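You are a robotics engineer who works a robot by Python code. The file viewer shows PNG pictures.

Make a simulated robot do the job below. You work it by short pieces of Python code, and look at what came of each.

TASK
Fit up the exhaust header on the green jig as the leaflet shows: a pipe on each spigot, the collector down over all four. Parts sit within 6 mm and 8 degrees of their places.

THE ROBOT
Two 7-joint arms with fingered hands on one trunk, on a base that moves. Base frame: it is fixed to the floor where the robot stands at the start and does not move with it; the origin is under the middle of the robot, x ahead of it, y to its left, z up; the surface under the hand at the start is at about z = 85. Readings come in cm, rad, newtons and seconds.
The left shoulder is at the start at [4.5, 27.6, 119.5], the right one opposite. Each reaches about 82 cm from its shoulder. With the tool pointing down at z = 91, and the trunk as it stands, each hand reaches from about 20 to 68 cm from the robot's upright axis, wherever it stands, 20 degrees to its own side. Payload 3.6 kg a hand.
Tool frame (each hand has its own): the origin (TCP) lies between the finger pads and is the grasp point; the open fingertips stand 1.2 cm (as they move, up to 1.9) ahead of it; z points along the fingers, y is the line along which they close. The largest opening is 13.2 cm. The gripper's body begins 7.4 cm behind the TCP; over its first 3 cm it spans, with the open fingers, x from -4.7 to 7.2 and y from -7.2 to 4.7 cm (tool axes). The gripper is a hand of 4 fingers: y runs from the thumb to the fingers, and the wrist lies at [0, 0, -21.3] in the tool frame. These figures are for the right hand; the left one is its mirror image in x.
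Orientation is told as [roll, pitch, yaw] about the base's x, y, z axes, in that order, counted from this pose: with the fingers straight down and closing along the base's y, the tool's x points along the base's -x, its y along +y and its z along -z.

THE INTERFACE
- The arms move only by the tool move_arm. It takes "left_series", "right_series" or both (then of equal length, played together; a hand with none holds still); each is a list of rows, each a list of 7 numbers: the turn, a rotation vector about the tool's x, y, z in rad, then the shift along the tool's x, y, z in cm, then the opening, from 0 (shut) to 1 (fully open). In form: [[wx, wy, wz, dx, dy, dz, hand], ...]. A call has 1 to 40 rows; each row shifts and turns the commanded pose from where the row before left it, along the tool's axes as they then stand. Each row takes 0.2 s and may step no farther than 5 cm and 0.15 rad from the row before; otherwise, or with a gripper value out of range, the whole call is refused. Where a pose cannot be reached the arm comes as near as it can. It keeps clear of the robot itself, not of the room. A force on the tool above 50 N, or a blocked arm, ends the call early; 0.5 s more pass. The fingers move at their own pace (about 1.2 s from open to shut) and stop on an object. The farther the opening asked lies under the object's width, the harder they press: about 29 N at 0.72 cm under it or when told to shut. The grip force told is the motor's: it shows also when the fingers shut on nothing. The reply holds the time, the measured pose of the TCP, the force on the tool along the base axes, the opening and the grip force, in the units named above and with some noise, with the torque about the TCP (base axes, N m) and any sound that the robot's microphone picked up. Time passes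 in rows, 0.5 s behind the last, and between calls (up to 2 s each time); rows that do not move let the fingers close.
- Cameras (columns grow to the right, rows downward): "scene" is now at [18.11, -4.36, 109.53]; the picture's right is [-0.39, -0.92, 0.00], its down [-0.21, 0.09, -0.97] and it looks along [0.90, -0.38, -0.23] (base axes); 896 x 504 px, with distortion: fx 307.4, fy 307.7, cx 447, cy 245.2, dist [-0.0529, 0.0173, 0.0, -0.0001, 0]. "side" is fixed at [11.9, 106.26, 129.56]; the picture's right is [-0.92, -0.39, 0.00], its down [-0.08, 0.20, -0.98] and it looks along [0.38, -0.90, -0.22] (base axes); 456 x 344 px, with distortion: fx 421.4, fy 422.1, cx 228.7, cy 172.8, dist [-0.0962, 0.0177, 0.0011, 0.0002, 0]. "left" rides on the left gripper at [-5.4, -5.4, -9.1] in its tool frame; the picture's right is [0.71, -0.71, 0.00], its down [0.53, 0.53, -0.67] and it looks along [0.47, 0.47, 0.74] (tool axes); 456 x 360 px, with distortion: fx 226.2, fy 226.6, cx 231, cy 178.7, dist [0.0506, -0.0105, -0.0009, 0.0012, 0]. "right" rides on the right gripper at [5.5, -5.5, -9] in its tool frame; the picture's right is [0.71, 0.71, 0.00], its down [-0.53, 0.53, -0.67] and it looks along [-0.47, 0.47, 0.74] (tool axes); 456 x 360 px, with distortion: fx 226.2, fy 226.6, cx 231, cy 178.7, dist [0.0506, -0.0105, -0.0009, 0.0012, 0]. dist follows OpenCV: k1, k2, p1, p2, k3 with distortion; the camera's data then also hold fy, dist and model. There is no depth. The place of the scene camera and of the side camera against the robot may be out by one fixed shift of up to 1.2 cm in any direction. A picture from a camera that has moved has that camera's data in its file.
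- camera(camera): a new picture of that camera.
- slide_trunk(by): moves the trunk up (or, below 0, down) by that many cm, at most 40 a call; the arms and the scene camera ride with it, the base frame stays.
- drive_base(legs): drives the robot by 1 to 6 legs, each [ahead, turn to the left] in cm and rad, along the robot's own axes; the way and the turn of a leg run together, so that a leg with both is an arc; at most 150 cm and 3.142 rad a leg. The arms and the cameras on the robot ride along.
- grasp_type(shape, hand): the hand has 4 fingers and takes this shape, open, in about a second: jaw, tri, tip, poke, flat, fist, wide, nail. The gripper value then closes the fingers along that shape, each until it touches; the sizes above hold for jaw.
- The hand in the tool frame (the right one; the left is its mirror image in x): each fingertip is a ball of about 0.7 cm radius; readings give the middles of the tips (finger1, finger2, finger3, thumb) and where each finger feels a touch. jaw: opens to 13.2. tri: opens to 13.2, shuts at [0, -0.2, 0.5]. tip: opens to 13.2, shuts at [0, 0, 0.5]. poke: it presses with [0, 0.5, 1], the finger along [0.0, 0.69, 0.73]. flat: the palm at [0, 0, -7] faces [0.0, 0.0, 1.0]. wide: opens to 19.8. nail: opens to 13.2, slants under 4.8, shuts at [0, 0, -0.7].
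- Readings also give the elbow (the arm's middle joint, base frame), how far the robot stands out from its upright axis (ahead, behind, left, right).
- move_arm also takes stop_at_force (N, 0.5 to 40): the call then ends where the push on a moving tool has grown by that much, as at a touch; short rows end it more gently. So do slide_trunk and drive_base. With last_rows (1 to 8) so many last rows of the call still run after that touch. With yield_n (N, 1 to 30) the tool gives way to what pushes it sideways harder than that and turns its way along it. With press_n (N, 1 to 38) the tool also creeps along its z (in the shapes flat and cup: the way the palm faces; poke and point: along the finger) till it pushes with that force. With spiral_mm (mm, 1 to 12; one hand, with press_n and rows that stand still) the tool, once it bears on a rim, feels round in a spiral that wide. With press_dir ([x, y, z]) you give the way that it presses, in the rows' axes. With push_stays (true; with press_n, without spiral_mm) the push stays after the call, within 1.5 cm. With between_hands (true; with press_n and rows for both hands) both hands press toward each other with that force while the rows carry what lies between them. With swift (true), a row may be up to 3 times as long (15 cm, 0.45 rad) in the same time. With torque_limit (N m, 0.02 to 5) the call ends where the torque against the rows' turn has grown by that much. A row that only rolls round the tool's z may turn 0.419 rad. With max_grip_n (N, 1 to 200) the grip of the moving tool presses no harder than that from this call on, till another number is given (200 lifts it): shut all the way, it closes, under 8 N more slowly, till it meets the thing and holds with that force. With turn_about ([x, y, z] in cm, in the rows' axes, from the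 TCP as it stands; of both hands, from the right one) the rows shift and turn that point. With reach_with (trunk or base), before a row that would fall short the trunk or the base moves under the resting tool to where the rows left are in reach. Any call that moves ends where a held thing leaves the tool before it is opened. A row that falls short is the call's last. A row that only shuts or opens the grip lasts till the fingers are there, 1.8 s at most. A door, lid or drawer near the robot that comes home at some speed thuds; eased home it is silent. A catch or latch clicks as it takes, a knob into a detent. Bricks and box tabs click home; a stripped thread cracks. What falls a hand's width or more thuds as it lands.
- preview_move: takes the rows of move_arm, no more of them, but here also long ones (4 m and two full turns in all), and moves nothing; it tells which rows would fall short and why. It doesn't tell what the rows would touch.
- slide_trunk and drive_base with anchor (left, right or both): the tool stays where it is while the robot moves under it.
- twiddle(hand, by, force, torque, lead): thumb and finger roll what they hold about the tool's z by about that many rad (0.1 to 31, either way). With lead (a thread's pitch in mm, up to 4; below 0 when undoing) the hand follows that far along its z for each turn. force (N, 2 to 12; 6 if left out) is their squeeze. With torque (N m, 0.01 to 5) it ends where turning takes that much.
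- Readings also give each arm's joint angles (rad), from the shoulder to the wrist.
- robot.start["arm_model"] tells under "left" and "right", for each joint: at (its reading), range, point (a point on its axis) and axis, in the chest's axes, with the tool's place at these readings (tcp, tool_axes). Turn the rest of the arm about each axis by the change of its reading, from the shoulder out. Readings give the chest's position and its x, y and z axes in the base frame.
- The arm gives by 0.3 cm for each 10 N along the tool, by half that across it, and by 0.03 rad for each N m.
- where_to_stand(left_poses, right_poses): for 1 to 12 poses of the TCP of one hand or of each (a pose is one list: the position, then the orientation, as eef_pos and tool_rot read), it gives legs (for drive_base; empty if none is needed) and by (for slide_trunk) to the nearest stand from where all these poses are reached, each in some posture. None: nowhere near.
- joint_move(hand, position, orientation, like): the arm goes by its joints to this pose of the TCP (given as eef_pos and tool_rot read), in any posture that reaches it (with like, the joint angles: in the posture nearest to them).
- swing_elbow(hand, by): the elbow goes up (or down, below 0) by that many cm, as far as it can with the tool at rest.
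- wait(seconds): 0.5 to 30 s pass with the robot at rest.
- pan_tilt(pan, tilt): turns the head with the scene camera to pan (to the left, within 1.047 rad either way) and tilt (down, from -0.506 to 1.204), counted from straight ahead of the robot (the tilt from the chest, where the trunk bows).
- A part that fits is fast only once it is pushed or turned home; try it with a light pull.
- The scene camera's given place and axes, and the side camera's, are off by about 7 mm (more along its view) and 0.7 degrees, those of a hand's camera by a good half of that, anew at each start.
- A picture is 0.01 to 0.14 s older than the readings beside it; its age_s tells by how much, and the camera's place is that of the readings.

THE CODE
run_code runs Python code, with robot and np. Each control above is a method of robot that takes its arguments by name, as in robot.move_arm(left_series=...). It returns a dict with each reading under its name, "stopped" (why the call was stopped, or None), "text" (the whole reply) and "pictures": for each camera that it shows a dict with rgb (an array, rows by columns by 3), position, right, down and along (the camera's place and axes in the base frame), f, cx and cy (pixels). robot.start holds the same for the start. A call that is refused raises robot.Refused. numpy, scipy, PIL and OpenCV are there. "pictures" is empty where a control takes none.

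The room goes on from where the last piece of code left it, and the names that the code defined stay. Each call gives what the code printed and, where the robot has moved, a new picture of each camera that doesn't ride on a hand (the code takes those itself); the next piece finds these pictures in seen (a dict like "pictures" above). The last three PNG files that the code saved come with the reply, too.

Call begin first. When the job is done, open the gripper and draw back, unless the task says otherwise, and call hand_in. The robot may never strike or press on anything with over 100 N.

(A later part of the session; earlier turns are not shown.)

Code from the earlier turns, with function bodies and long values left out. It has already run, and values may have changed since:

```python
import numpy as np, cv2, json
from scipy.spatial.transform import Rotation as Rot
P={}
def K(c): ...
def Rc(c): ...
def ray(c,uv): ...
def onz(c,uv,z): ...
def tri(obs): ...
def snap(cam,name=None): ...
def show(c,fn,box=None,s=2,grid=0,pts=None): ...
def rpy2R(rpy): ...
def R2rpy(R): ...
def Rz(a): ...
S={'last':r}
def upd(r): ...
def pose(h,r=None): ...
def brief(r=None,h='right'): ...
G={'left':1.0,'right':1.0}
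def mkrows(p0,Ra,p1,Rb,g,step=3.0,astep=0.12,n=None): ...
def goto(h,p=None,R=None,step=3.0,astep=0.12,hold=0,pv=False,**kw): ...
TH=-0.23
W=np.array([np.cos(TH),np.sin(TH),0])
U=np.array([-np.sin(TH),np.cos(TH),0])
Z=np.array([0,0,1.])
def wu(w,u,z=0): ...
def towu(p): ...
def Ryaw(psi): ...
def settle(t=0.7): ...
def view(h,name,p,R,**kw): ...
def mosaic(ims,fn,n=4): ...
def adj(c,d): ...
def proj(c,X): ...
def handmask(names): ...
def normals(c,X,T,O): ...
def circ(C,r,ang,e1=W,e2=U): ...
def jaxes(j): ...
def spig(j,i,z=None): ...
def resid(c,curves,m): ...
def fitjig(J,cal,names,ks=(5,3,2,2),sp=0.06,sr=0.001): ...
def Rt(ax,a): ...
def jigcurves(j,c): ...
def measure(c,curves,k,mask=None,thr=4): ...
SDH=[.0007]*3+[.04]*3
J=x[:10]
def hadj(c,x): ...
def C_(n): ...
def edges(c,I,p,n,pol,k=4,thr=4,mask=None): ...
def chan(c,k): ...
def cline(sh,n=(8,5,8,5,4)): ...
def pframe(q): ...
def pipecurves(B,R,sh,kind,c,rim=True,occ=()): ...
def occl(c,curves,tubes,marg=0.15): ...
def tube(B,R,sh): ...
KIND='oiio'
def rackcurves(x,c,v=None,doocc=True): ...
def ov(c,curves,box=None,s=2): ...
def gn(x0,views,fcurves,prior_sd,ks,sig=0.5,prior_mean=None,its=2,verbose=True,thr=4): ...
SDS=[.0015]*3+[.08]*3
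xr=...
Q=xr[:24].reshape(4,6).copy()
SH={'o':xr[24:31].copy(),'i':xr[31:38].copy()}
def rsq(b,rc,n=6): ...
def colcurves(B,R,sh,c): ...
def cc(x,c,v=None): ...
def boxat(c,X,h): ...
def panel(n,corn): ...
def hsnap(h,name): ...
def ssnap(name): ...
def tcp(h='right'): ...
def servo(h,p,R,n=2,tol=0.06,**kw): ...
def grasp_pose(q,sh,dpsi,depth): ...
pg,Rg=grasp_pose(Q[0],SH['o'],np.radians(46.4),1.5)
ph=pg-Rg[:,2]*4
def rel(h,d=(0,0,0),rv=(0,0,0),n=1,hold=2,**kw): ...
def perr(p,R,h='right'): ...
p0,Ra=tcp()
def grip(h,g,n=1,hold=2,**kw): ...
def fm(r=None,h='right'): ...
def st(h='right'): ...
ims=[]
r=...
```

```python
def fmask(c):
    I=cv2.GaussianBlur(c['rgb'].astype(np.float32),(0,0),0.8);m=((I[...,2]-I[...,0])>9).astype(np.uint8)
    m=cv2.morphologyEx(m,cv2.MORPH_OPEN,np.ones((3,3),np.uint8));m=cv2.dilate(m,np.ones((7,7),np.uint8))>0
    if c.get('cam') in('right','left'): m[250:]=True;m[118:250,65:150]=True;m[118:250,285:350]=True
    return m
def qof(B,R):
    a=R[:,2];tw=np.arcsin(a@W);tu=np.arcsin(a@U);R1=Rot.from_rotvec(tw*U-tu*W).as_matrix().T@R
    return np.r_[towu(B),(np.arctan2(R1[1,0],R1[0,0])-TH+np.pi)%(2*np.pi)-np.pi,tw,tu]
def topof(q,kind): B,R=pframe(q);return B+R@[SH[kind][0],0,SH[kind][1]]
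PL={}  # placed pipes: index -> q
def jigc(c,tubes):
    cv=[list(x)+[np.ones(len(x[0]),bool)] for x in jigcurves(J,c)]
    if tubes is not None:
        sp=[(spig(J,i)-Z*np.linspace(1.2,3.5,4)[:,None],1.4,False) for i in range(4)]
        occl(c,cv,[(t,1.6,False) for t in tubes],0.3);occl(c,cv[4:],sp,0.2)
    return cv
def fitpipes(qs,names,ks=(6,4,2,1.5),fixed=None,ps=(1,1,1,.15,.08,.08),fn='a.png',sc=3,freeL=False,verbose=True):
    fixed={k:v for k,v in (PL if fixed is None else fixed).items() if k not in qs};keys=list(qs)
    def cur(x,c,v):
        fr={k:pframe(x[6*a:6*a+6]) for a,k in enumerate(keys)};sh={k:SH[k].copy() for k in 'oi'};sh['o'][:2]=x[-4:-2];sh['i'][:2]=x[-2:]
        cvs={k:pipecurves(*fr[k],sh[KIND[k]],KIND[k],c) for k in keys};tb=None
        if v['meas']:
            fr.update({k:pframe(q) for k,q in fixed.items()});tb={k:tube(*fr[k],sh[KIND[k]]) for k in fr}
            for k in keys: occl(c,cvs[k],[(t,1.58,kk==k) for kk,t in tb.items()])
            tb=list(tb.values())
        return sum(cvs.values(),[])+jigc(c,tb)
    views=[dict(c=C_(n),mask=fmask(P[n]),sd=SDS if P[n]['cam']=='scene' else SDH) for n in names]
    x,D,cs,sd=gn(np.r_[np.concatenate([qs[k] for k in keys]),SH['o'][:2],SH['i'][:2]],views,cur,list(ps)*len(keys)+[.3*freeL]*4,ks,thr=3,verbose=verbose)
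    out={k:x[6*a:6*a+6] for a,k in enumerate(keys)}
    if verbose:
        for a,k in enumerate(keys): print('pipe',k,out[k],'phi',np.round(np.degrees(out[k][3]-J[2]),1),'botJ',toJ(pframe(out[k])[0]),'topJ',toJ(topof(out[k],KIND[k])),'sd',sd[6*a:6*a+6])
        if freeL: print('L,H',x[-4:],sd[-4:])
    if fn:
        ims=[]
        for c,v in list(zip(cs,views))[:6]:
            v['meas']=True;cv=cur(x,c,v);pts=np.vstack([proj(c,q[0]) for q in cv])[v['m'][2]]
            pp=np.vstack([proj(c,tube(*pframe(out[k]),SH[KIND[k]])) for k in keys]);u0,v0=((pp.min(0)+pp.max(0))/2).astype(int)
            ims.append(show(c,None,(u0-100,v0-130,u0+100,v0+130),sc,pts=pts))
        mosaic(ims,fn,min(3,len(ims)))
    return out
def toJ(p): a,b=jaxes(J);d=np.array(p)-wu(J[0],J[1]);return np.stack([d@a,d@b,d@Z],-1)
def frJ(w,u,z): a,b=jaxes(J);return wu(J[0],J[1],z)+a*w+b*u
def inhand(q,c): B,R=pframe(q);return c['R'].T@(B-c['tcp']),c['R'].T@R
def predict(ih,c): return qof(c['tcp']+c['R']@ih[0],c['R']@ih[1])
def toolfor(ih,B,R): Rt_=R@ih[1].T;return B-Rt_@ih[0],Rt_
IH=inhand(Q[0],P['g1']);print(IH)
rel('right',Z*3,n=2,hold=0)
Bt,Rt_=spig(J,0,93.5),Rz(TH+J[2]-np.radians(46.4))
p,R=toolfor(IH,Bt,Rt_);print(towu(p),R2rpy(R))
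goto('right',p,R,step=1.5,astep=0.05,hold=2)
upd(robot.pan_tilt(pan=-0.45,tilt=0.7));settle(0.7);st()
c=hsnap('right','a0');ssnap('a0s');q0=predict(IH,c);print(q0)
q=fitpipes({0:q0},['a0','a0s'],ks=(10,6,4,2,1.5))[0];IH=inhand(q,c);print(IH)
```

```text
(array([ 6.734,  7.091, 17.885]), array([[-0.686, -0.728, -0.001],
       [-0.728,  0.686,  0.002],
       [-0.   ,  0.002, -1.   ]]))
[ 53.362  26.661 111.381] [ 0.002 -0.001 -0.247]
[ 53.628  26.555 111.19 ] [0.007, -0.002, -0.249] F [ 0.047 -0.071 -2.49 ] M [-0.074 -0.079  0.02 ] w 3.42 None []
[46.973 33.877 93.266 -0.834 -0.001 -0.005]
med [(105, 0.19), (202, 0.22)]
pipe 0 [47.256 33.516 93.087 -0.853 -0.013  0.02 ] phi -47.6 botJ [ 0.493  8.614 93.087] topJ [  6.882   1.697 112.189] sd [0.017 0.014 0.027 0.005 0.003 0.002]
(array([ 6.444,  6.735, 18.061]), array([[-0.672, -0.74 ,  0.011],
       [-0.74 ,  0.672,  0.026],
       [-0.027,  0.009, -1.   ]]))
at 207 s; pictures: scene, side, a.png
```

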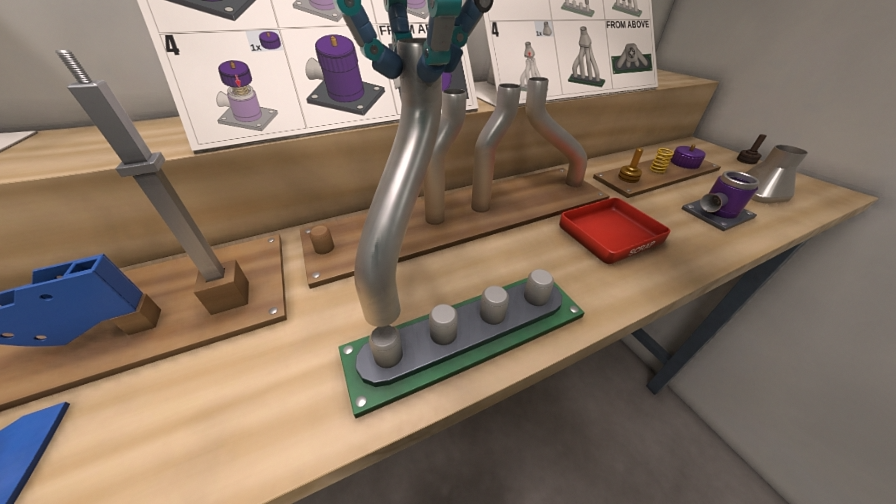

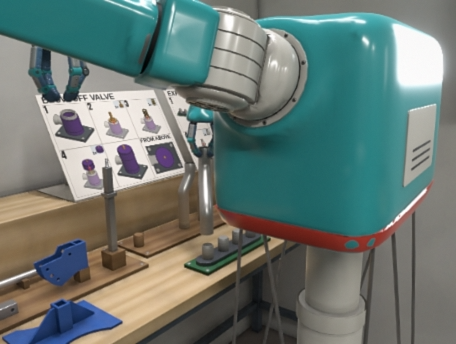

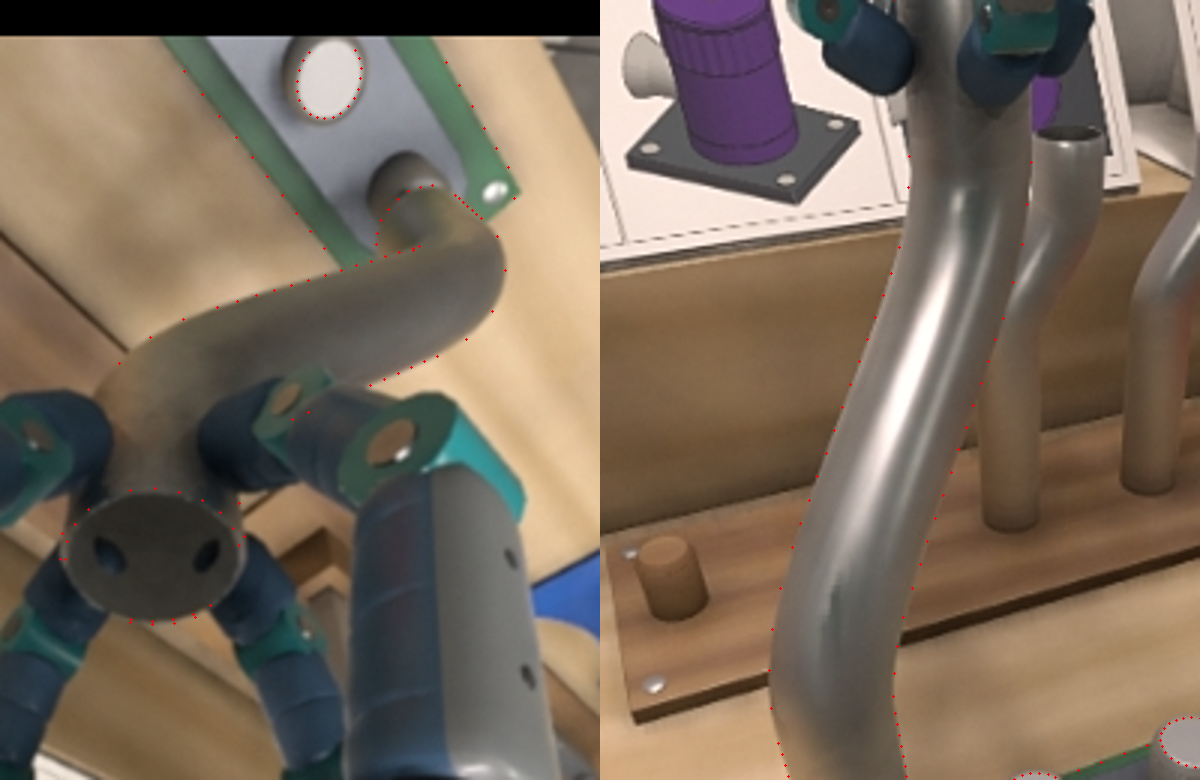

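```python
def hover(i,z,phi,lean=0.0):
    Bt,Rt_=spig(J,i,z),Rz(TH+J[2]+np.radians(phi))@Rot.from_rotvec([0,lean,0]).as_matrix()
    p,R=toolfor(IH,Bt,Rt_);p0,Ra=tcp()
    upd(robot.move_arm(right_series=mkrows(p0,Ra,p,R,G['right'],0.8,0.03)+[[0]*6+[G['right']]]*3))
def look(i,tag,ks=(5,3,2,1.5),**kw):
    global IH
    c=hsnap('right',tag);ssnap(tag+'s');q0=predict(IH,c);print('pred botJ',toJ(pframe(q0)[0]),q0[3:])
    q=fitpipes({i:q0},[tag,tag+'s'],ks=ks,**kw)[i];IH=inhand(q,c);return q
hover(0,91.2,-46.4);st();q=look(0,'a1');print(IH)
settle(3);q=look(0,'a2',freeL=True);print(IH)
```

```text
[ 53.323  26.761 109.01 ] [0.026, 0.015, -0.231] F [ 0.259 -0.011 -2.53 ] M [-0.054 -0.033  0.02 ] w 3.43 None []
pred botJ [-0.152  8.953 91.299] [-0.835  0.004  0.   ]
med [(108, 0.23), (192, 0.22)]
pipe 0 [46.614 33.764 91.286 -0.828  0.001  0.002] phi -46.2 botJ [-0.155  8.847 91.286] topJ [  6.688   1.776 110.173] sd [0.018 0.014 0.028 0.005 0.003 0.002]
(array([ 6.449,  6.629, 18.072]), array([[-0.677, -0.736,  0.014],
       [-0.735,  0.677,  0.028],
       [-0.03 ,  0.009, -1.   ]]))
pred botJ [-0.153  8.843 91.291] [-0.828  0.001  0.002]
med [(113, 0.21), (192, 0.2)]
pipe 0 [46.628 33.778 91.3   -0.82  -0.003 -0.004] phi -45.8 botJ [-0.14   8.862 91.3  ] topJ [  6.685   1.725 110.168] sd [0.021 0.016 0.035 0.005 0.005 0.005]
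L,H [ 9.832 19.012  3.103 18.918] [0.105 0.045 0.3   0.3  ]
(array([ 6.435,  6.649, 18.063]), array([[-0.683, -0.731,  0.018],
       [-0.73 ,  0.683,  0.022],
       [-0.028,  0.002, -1.   ]]))
at 211 s; pictures: scene, side, a.png
```

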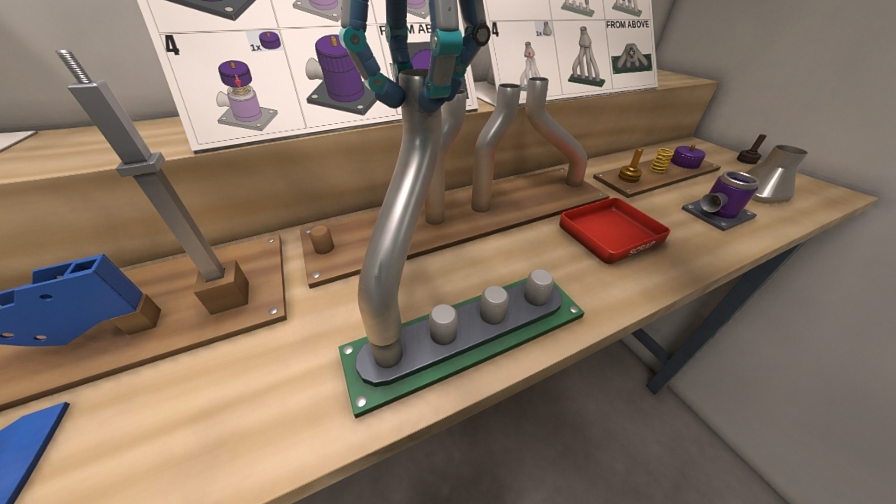

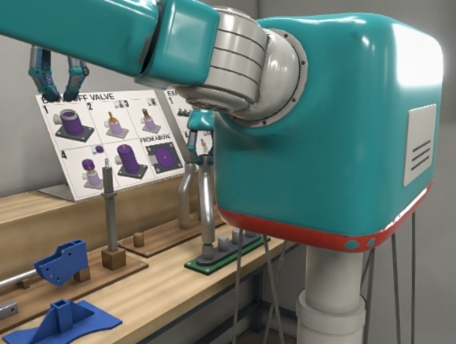

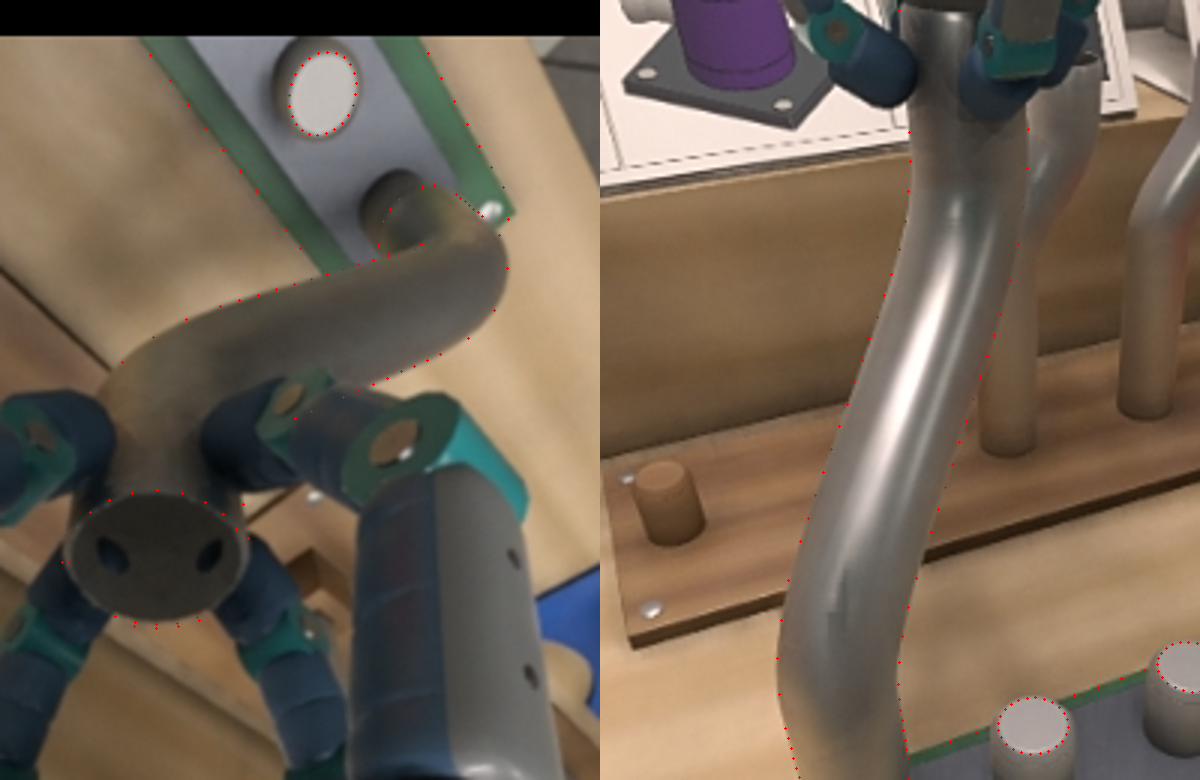

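```python
def botnow():
    c=hsnap('right','tmp');q=predict(IH,c);return pframe(q)[0]
def lower(i,zs,f=3.0):
    for z in zs:
        b=botnow();d=spig(J,i,z)-b
        if z<89.0: d[:2]*=0.3
        r=rel('right',d,n=max(1,int(np.ceil(abs(d[2])/0.3))),hold=4,stop_at_force=f);print('bot',toJ(botnow()),end=' ');st()
        if r['stopped']: break
    return r
lower(0,[90.8,90.0,89.3,88.5,87.7,87.2]);q=look(0,'a3')
```

```text
bot [-0.005  8.959 90.865] [ 53.423  26.774 108.67 ] [0.026, 0.015, -0.231] F [-0.021  0.046 -2.39 ] M [-0.072 -0.089 -0.01 ] w 3.43 None []
bot [-0.026  9.015 89.995] [ 53.497  26.853 107.79 ] [0.025, 0.015, -0.229] F [ 0.227  0.084 -2.53 ] M [-0.072 -0.089 -0.01 ] w 3.43 None []
bot [-0.048  8.906 89.38 ] [ 53.415  26.762 107.17 ] [0.026, 0.015, -0.231] F [-0.066 -0.2   -2.39 ] M [-0.062 -0.086  0.02 ] w 3.45 None []
bot [ 0.013  9.043 88.355] [ 53.468  26.846 106.16 ] [0.026, 0.015, -0.229] F [ 0.06  -0.037 -2.48 ] M [-0.049 -0.053 -0.01 ] w 3.43 None []
bot [ 0.03   8.921 87.82 ] [ 53.454  26.73  105.59 ] [0.026, 0.015, -0.231] F [-0.087  0.021 -2.52 ] M [-0.018 -0.056 -0.02 ] w 3.43 None []
bot [ 0.011  9.092 87.17 ] [ 53.461  26.917 104.96 ] [0.025, 0.015, -0.229] F [-0.121 -0.008 -2.35 ] M [-0.125 -0.081 -0.01 ] w 3.44 None []
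pred botJ [ 0.011  9.092 87.17 ] [-0.818 -0.003 -0.003]
med [(102, 0.28), (190, 0.21)]
pipe 0 [46.755 33.899 87.061 -0.835  0.003  0.009] phi -46.6 botJ [-0.016  8.986 87.061] topJ [  6.811   1.994 105.983] sd [0.022 0.015 0.033 0.005 0.003 0.002]
at 222 s; pictures: scene, side, a.png
```

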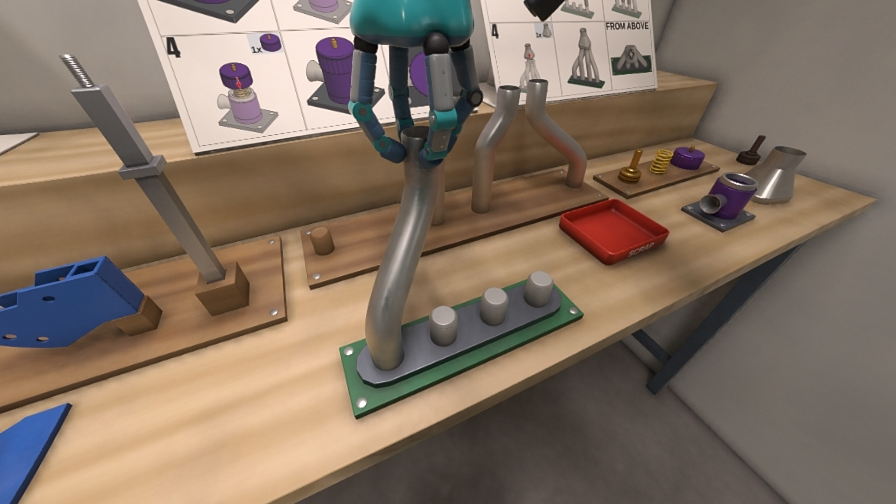

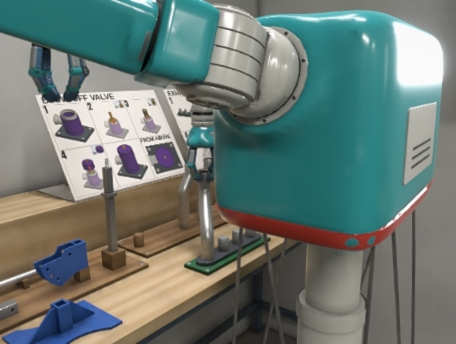

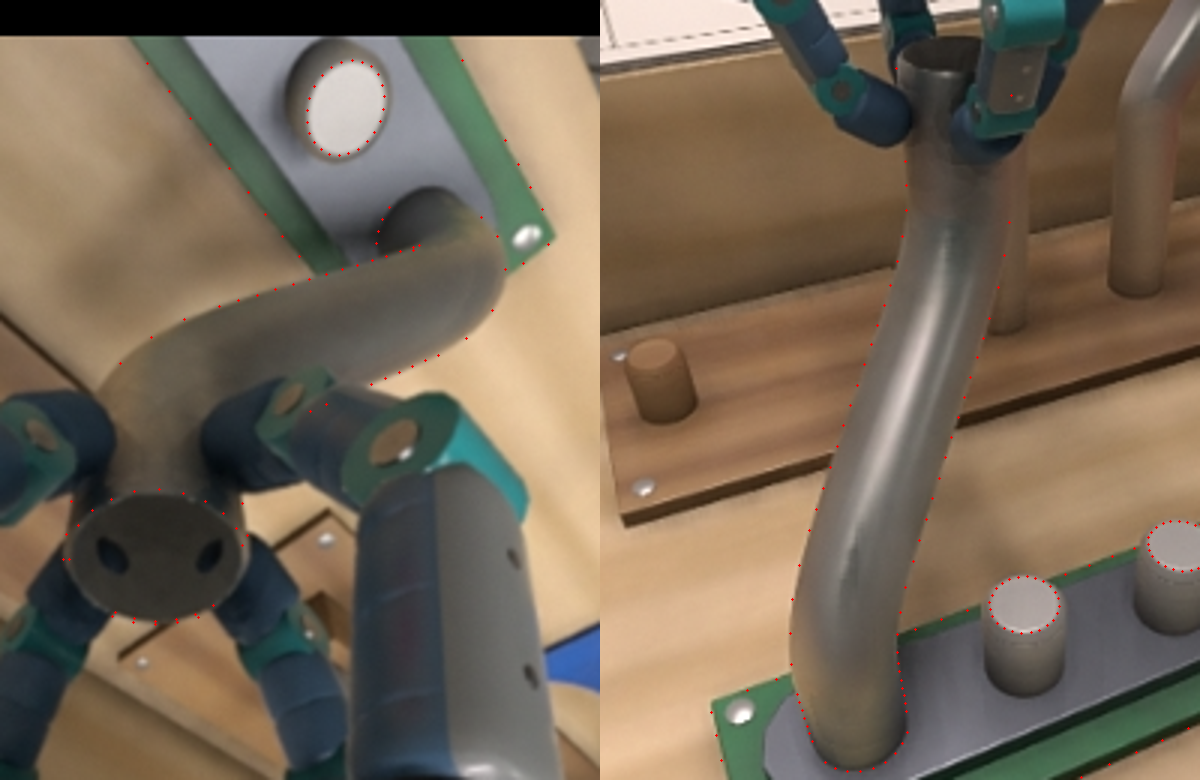

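```python
def seat(f=0.0,maxn=8,dz=0.12):
    for k in range(maxn):
        r=rel('right',-Z*dz,hold=5);print('bot',toJ(botnow()),end=' ');st()
        if fm()[2]>f: break
seat(0.0)
q=look(0,'a4')
```

```text
bot [-0.061  8.845 86.931] [ 53.372  26.773 104.86 ] [0.026, 0.015, -0.231] F [-0.175 -0.041 -2.34 ] M [-0.074 -0.079 -0.01 ] w 3.44 None []
bot [-0.064  8.777 86.886] [ 53.419  26.66  104.77 ] [0.026, 0.015, -0.231] F [ 0.976 -1.23   1.47 ] M [-0.072 -0.089  0.   ] w 3.44 None []
pred botJ [-0.064  8.777 86.886] [-0.837  0.003  0.008]
med [(95, 0.25), (191, 0.2)]
pipe 0 [46.746 33.878 87.016 -0.832  0.001 -0.   ] phi -46.5 botJ [-0.025  8.964 87.016] topJ [  6.792   1.816 105.884] sd [0.025 0.015 0.035 0.005 0.003 0.002]
at 226 s; pictures: scene, side, a.png
```

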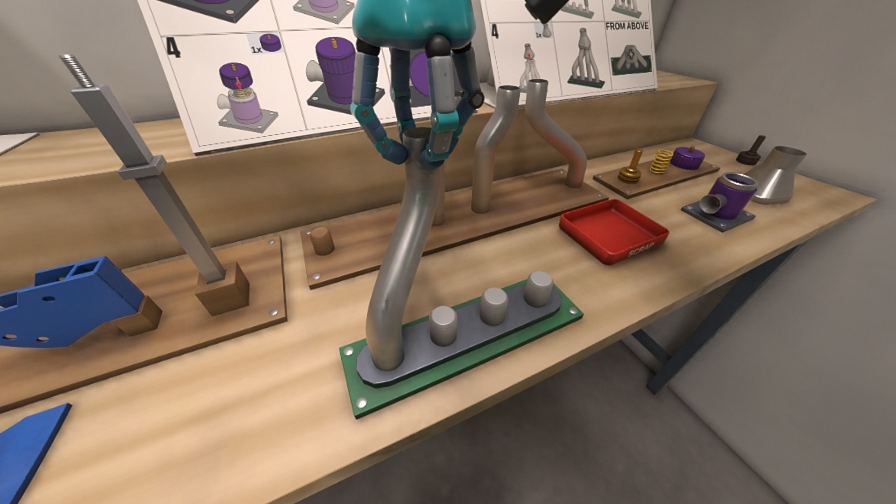

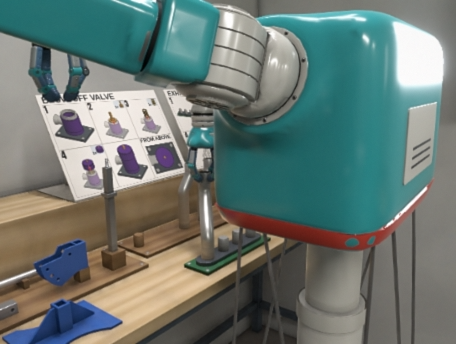

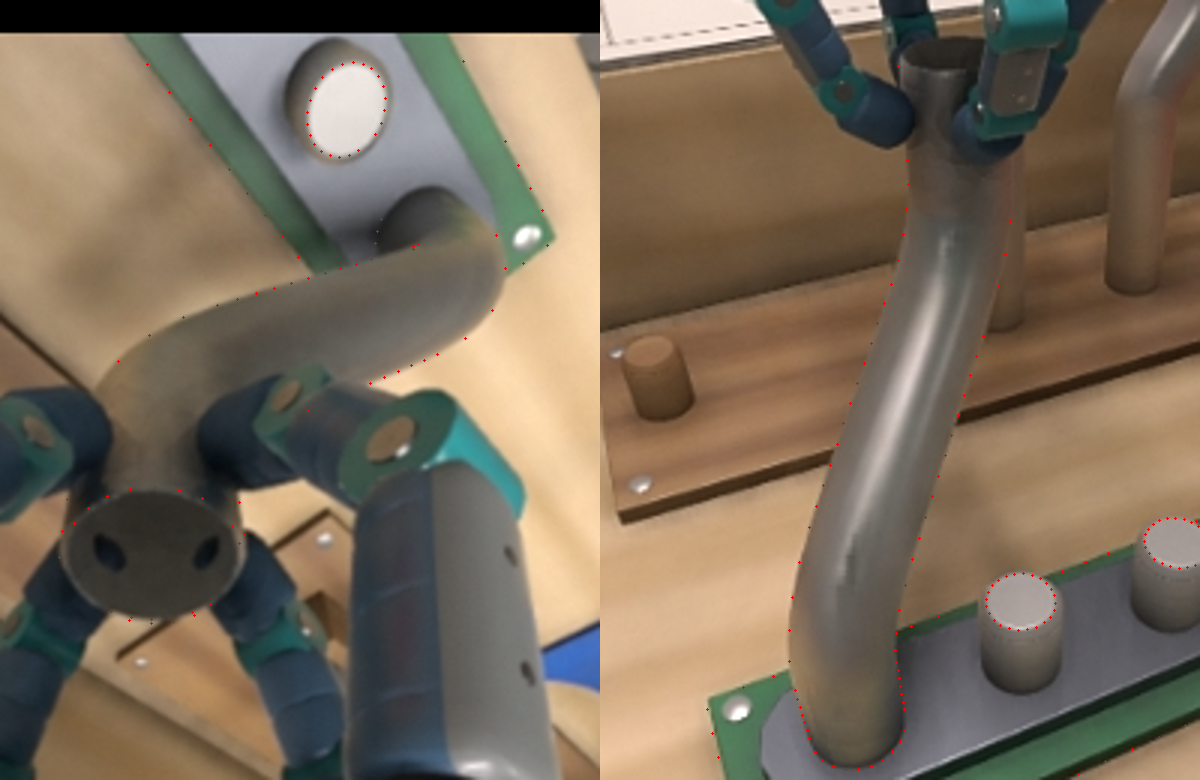

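```python
r=grip('right',0.2,n=2,hold=0);r=grip('right',0.33,n=8,hold=2);st();print(r.get('right_touch'))
r=grip('right',0.4,n=1,hold=1)
r=rel('right',Z*5,n=5,hold=3,stop_at_force=4);st()
hsnap('right','a5');ssnap('a5s')
PL.update(fitpipes({0:q},['a5','a5s'],ks=(10,6,4,2,1.5)))
```

```text
[ 53.417  26.711 104.78 ] [0.028, 0.015, -0.228] F [ 0.358 -0.522  0.3  ] M [-0.029 -0.007 -0.02 ] w 4.41 None []
None
[ 53.387  26.971 109.58 ] [0.028, 0.015, -0.228] F [-0.259  0.186 -0.19 ] M [-0.029 -0.007  0.02 ] w 5.4 None []
med [(117, 0.31), (201, 0.22)]
pipe 0 [46.758 33.908 86.964 -0.831  0.008 -0.007] phi -46.4 botJ [-0.013  8.995 86.964] topJ [  6.942   1.737 105.738] sd [0.029 0.015 0.033 0.005 0.003 0.002]
at 234 s; pictures: scene, side, a.png
```

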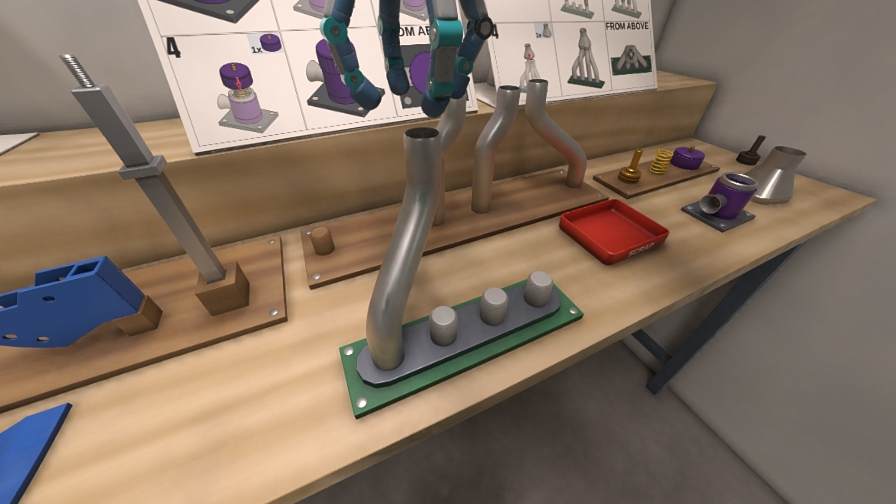

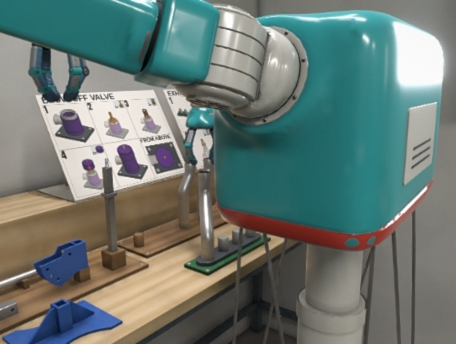

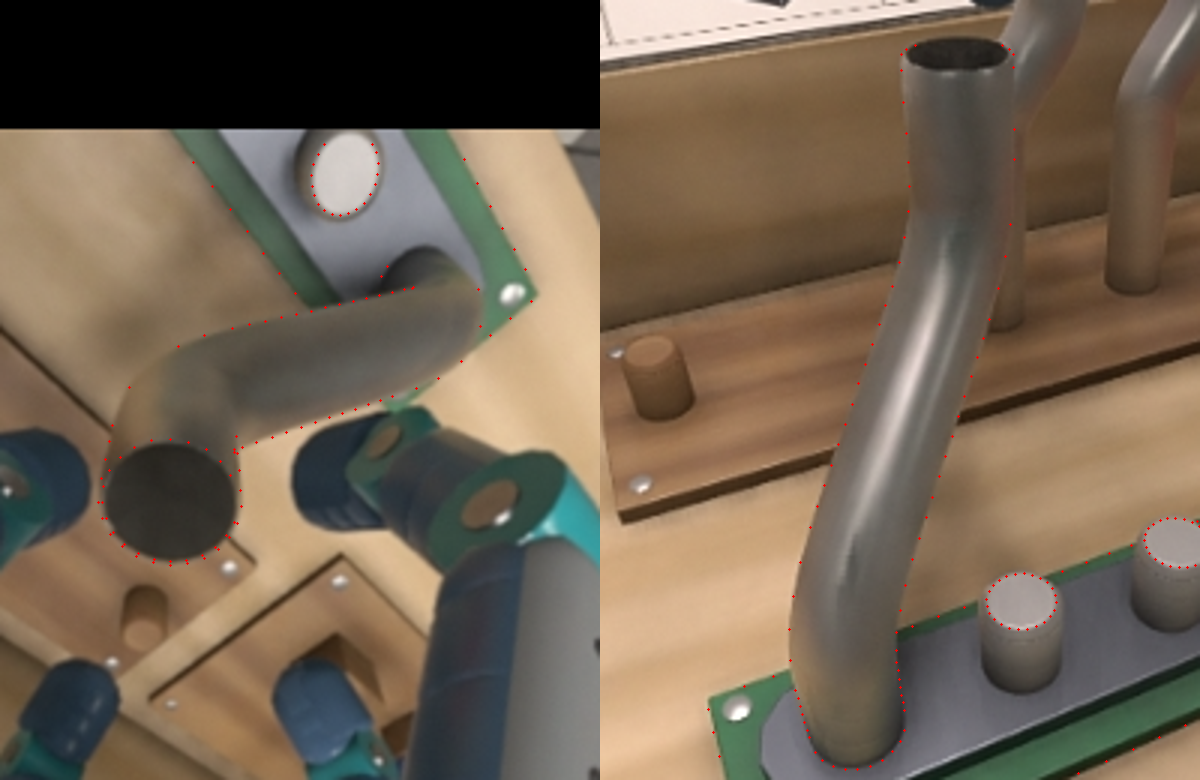

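```python
def approach(i,dpsi,depth,tag):
    global pg,Rg
    pg,Rg=grasp_pose(Q[i],SH[KIND[i]],np.radians(dpsi),depth);print(towu(pg),R2rpy(Rg))
    p0,_=pose('right');G['right']=0.42
    if p0[2]<113: goto('right',[p0[0],p0[1],114])
    goto('right',np.r_[(pg-W*2)[:2],114],Rg)
    goto('right',pg-Rg[:,2]*4,Rg,hold=2);servo('right',pg-Rg[:,2]*4,Rg,1);st()
    hsnap('right',tag);ssnap(tag+'s');u,v=proj(C_(tag+'s'),pg)[0].astype(int)
    mosaic([ov(C_(tag),rackcurves(xr,C_(tag)),None,2),ov(C_(tag+'s'),rackcurves(xr,C_(tag+'s')),(u-152,v-80,u+152,v+160),3)],'a.png',2)
upd(robot.pan_tilt(pan=-0.5,tilt=0.55))
approach(3,-91.4,1.4,'g2')
```

```text
[ 70.762  -0.24  103.637] [-0.04   0.005 -0.632]
err [ 0.003  0.003 -0.078] [-0.004 -0.002  0.001]
[ 70.801  -0.071 107.52 ] [-0.043, 0.002, -0.631] F [-0.077  0.372 -0.01 ] M [ 0.003  0.031 -0.07 ] w 5.72 None []
at 240 s; pictures: scene, side, a.png
```

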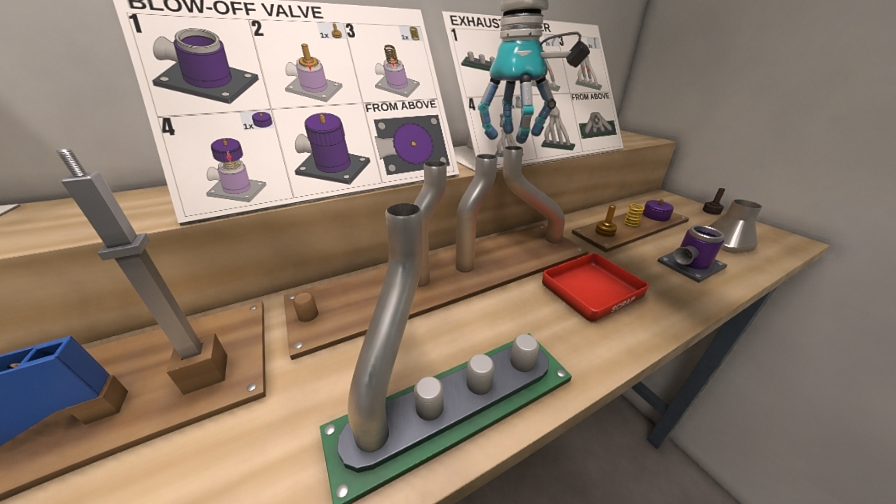

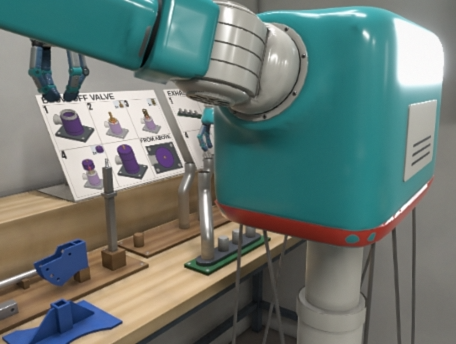

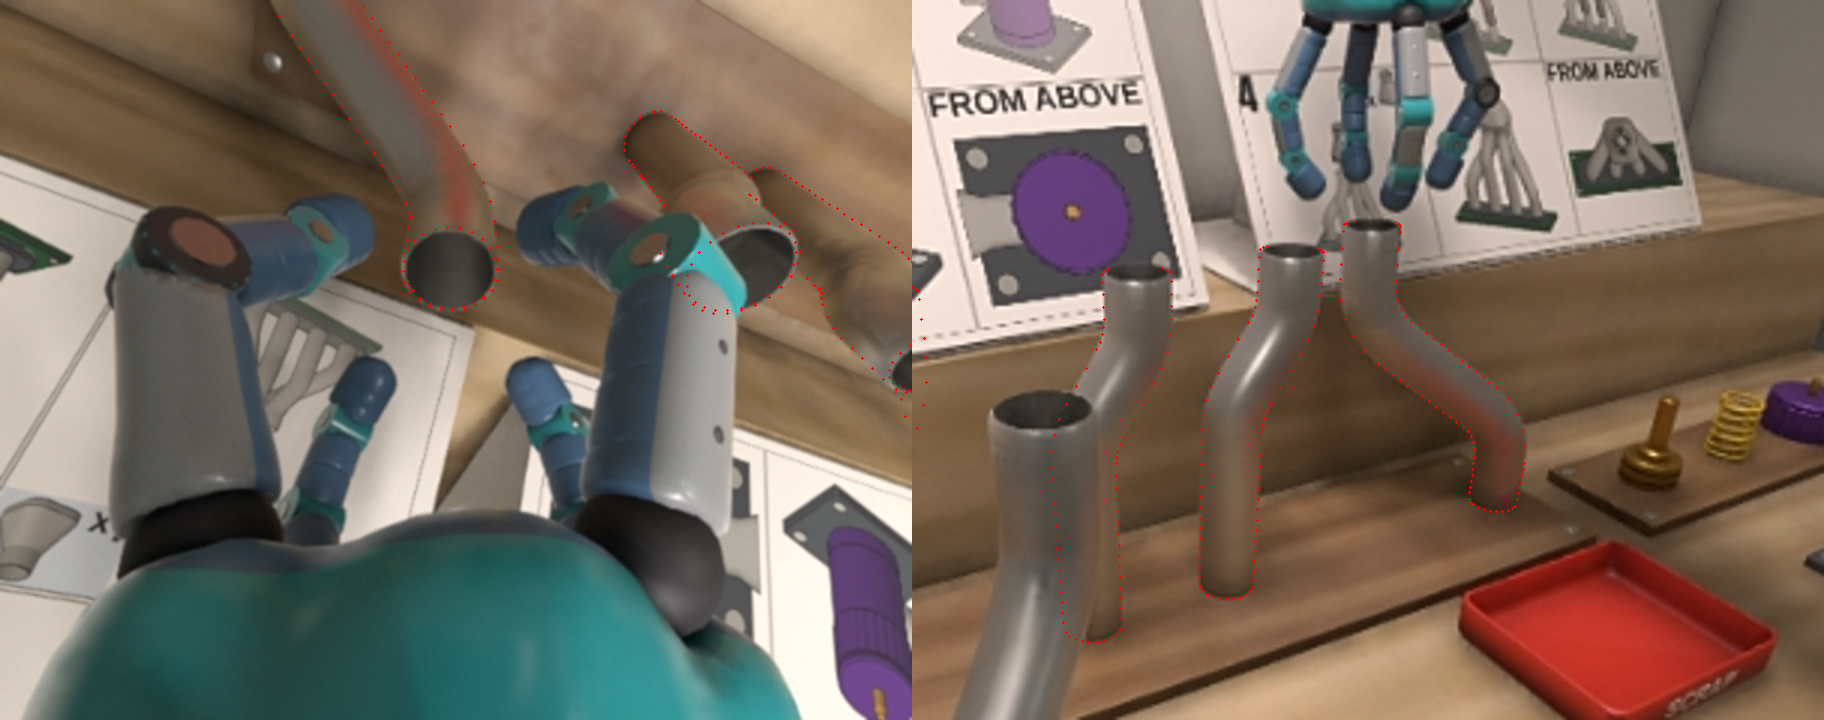

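```python
def take(i,tag):
    global IH
    p0,Ra=tcp();r=rel('right',pg-p0,n=4,stop_at_force=6);st()
    if r['stopped']: return False
    p0,Ra=tcp()
    if np.linalg.norm(pg-p0)>0.12: rel('right',pg-p0)
    perr(pg,Rg)
    grip('right',0.28);r=grip('right',0.1,n=5,hold=3);st();print(r['right_fingertips'],r.get('right_touch'),r['right_grasp_force'])
    c=hsnap('right',tag);IH=inhand(Q[i],c)
    for d in [0.5,1.5,1.5,1.5]:
        r=rel('right',Z*d,n=3,hold=4,stop_at_force=8);st()
        if r['stopped']: return False
    rel('right',Z*3,n=2,hold=2);st();return True
print(take(3,'g3'))
hsnap('right','g4');show(P['g4'],'a.png')
```

```text
[ 70.746  -0.145 103.61 ] [-0.043, 0.002, -0.631] F [-0.041 -0.133  0.22 ] M [0.01  0.002 0.   ] w 5.72 None []
[-0.006  0.044 -0.061] [-4.097 -1.743  0.962] [21.58, 36.42, 129.65]
[ 70.811  -0.335 103.56 ] [-0.043, 0.004, -0.634] F [-0.954 -0.357 -0.04 ] M [ 0.036 -0.022 -0.09 ] w 3.2 None []
[[1.86, 0.0, 0.25], [-0.1, 1.88, 0.3], [-1.82, -0.04, 0.43], [0.04, -1.97, 0.35]] [[1.62, -0.04, 0.44], [0.06, 1.57, 0.33], [-1.56, 0.01, 0.32], [0.07, -1.58, 0.29]] 29.3
[ 70.87   -0.147 104.14 ] [-0.045, 0.007, -0.633] F [-0.577 -0.782 -2.62 ] M [-0.009  0.08  -0.05 ] w 3.2 None []
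[ 70.872  -0.157 105.53 ] [-0.045, 0.007, -0.633] F [-0.245 -0.355 -2.27 ] M [ 0.008  0.053 -0.04 ] w 3.2 None []
[ 70.845  -0.215 107.13 ] [-0.039, 0.004, -0.631] F [ 0.181 -0.029 -2.56 ] M [ 0.155 -0.046  0.02 ] w 3.17 None []
[ 70.833  -0.166 108.68 ] [-0.039, 0.004, -0.633] F [-0.188  0.1   -2.44 ] M [ 0.113 -0.045  0.   ] w 3.17 None []
[ 70.945  -0.294 111.62 ] [-0.039, 0.004, -0.631] F [-0.23   0.193 -2.37 ] M [ 0.106 -0.016 -0.02 ] w 3.17 None []
True
at 254 s; pictures: scene, side, a.png
```

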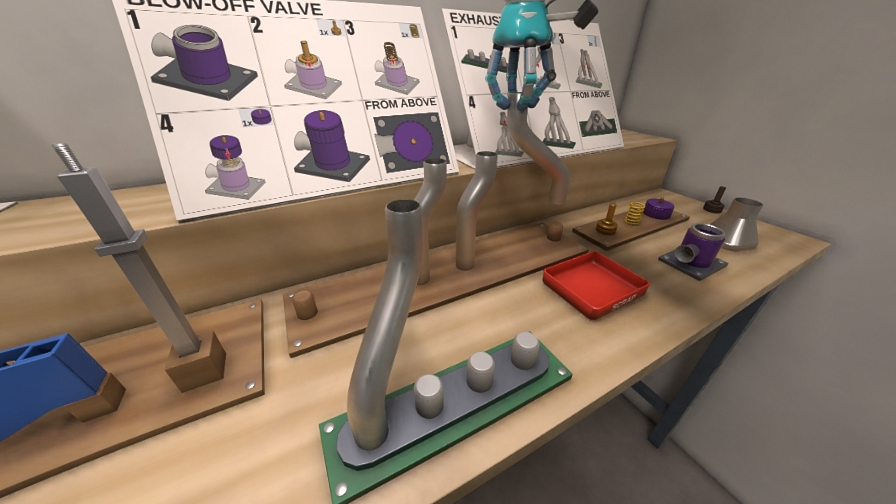

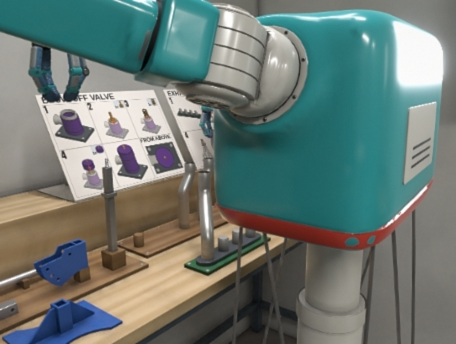

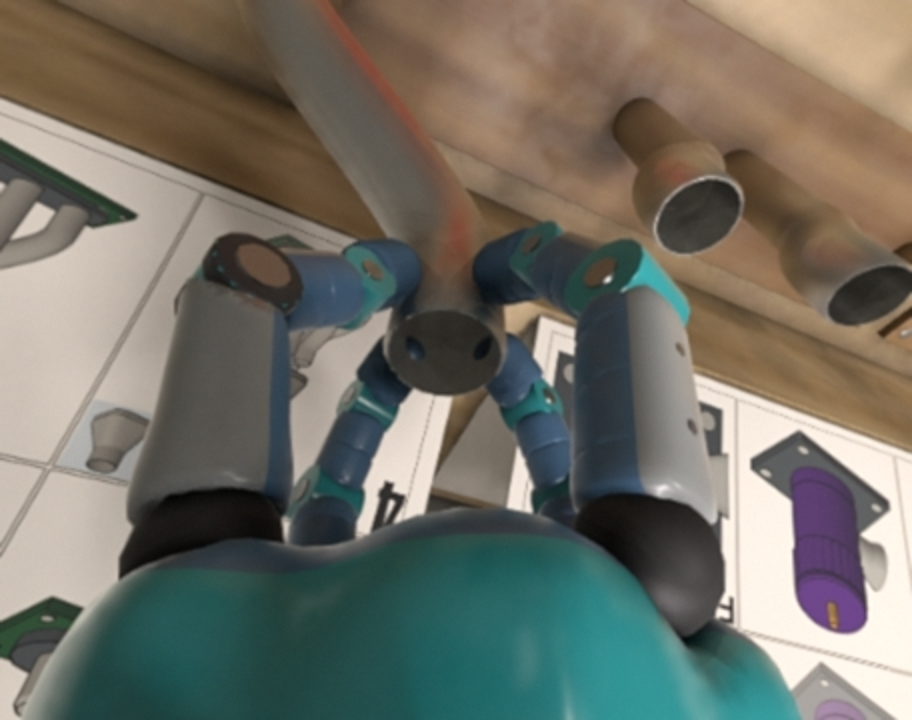

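```python
p,R=toolfor(IH,spig(J,3,93.5)-U*2.5,Rz(TH+J[2]+np.radians(46.4)))
goto('right',wu(55,0,111.6),step=1.8);goto('right',p,R,step=1.5,astep=0.05,hold=2)
upd(robot.pan_tilt(pan=-0.65,tilt=0.65));settle(0.7);st()
q=look(3,'b0',ks=(10,6,4,2,1.5));print(IH)
```

```text
[ 53.32   20.239 111.24 ] [-0.008, 0.005, -1.037] F [ 0.042  0.215 -2.56 ] M [ 0.072 -0.045  0.02 ] w 3.23 None []
pred botJ [ -0.043 -11.569  93.498] [ 0.79   0.008 -0.001]
med [(71, 0.19), (190, 0.24)]
pipe 3 [47.016 13.484 93.267  0.843 -0.007 -0.034] phi 49.6 botJ [  0.684 -11.419  93.267] topJ [  6.96   -4.556 112.426] sd [0.025 0.025 0.027 0.006 0.003 0.003]
(array([-0.559, -9.098, 18.098]), array([[ 0.079,  0.997, -0.014],
       [ 0.996, -0.08 , -0.036],
       [-0.037, -0.011, -0.999]]))
at 262 s; pictures: scene, side, a.png
```

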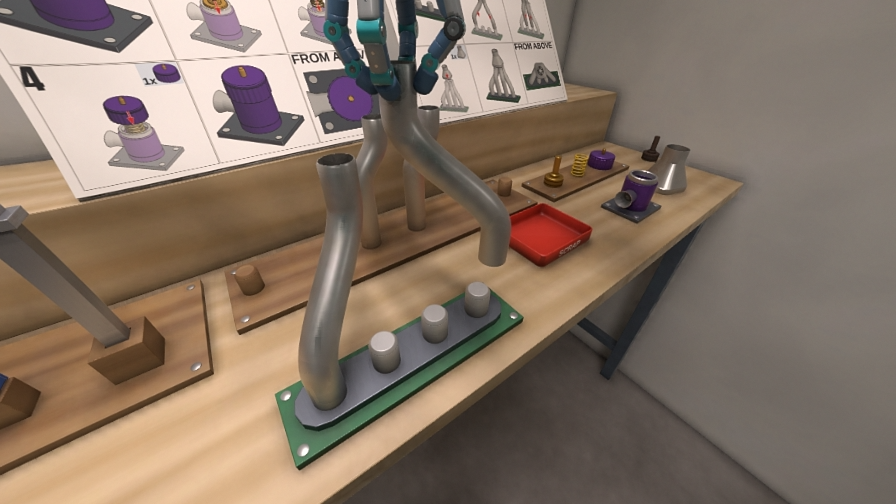

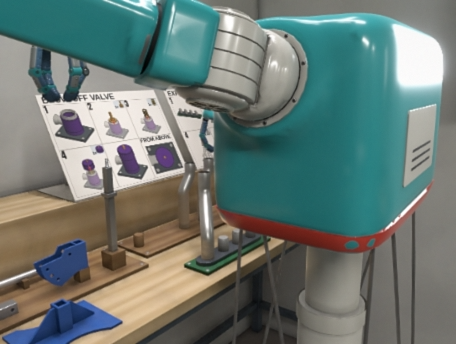

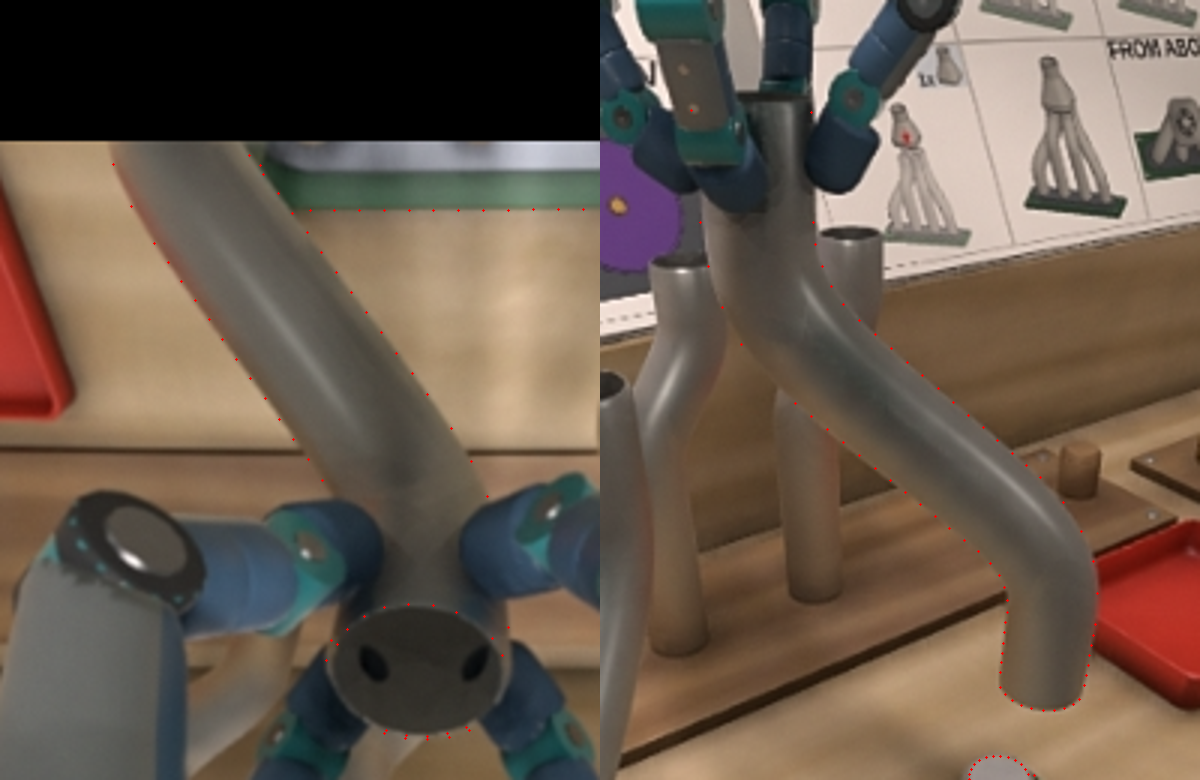

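```python
p,R=toolfor(IH,spig(J,3,92.5)-U*0.8,Rz(TH+J[2]+np.radians(45.6)));goto('right',p,R,step=0.8,astep=0.03,hold=2)
q=look(3,'b1',fn=None)
hover(3,91.0,45.6);st();q=look(3,'b2')
```

```text
pred botJ [ 0.223 -9.575 92.548] [ 0.78  -0.006 -0.004]
med [(65, 0.19), (179, 0.23)]
pipe 3 [46.737 15.337 92.527  0.781 -0.009 -0.006] phi 46.0 botJ [ 0.366 -9.572 92.527] topJ [  7.049  -2.593 111.504] sd [0.029 0.026 0.031 0.006 0.003 0.003]
[ 53.424  22.646 108.69 ] [-0.039, -0.016, -1.108] F [ 0.154  0.221 -2.69 ] M [ 0.074 -0.054  0.03 ] w 3.2 None []
pred botJ [ 0.125 -9.188 90.986] [ 0.773 -0.002  0.002]
med [(66, 0.2), (166, 0.26)]
pipe 3 [46.335 15.706 90.974  0.775  0.003  0.002] phi 45.6 botJ [-0.045 -9.212 90.974] topJ [  6.897  -2.12  109.816] sd [0.029 0.026 0.033 0.006 0.003 0.003]
at 265 s; pictures: scene, side, a.png
```

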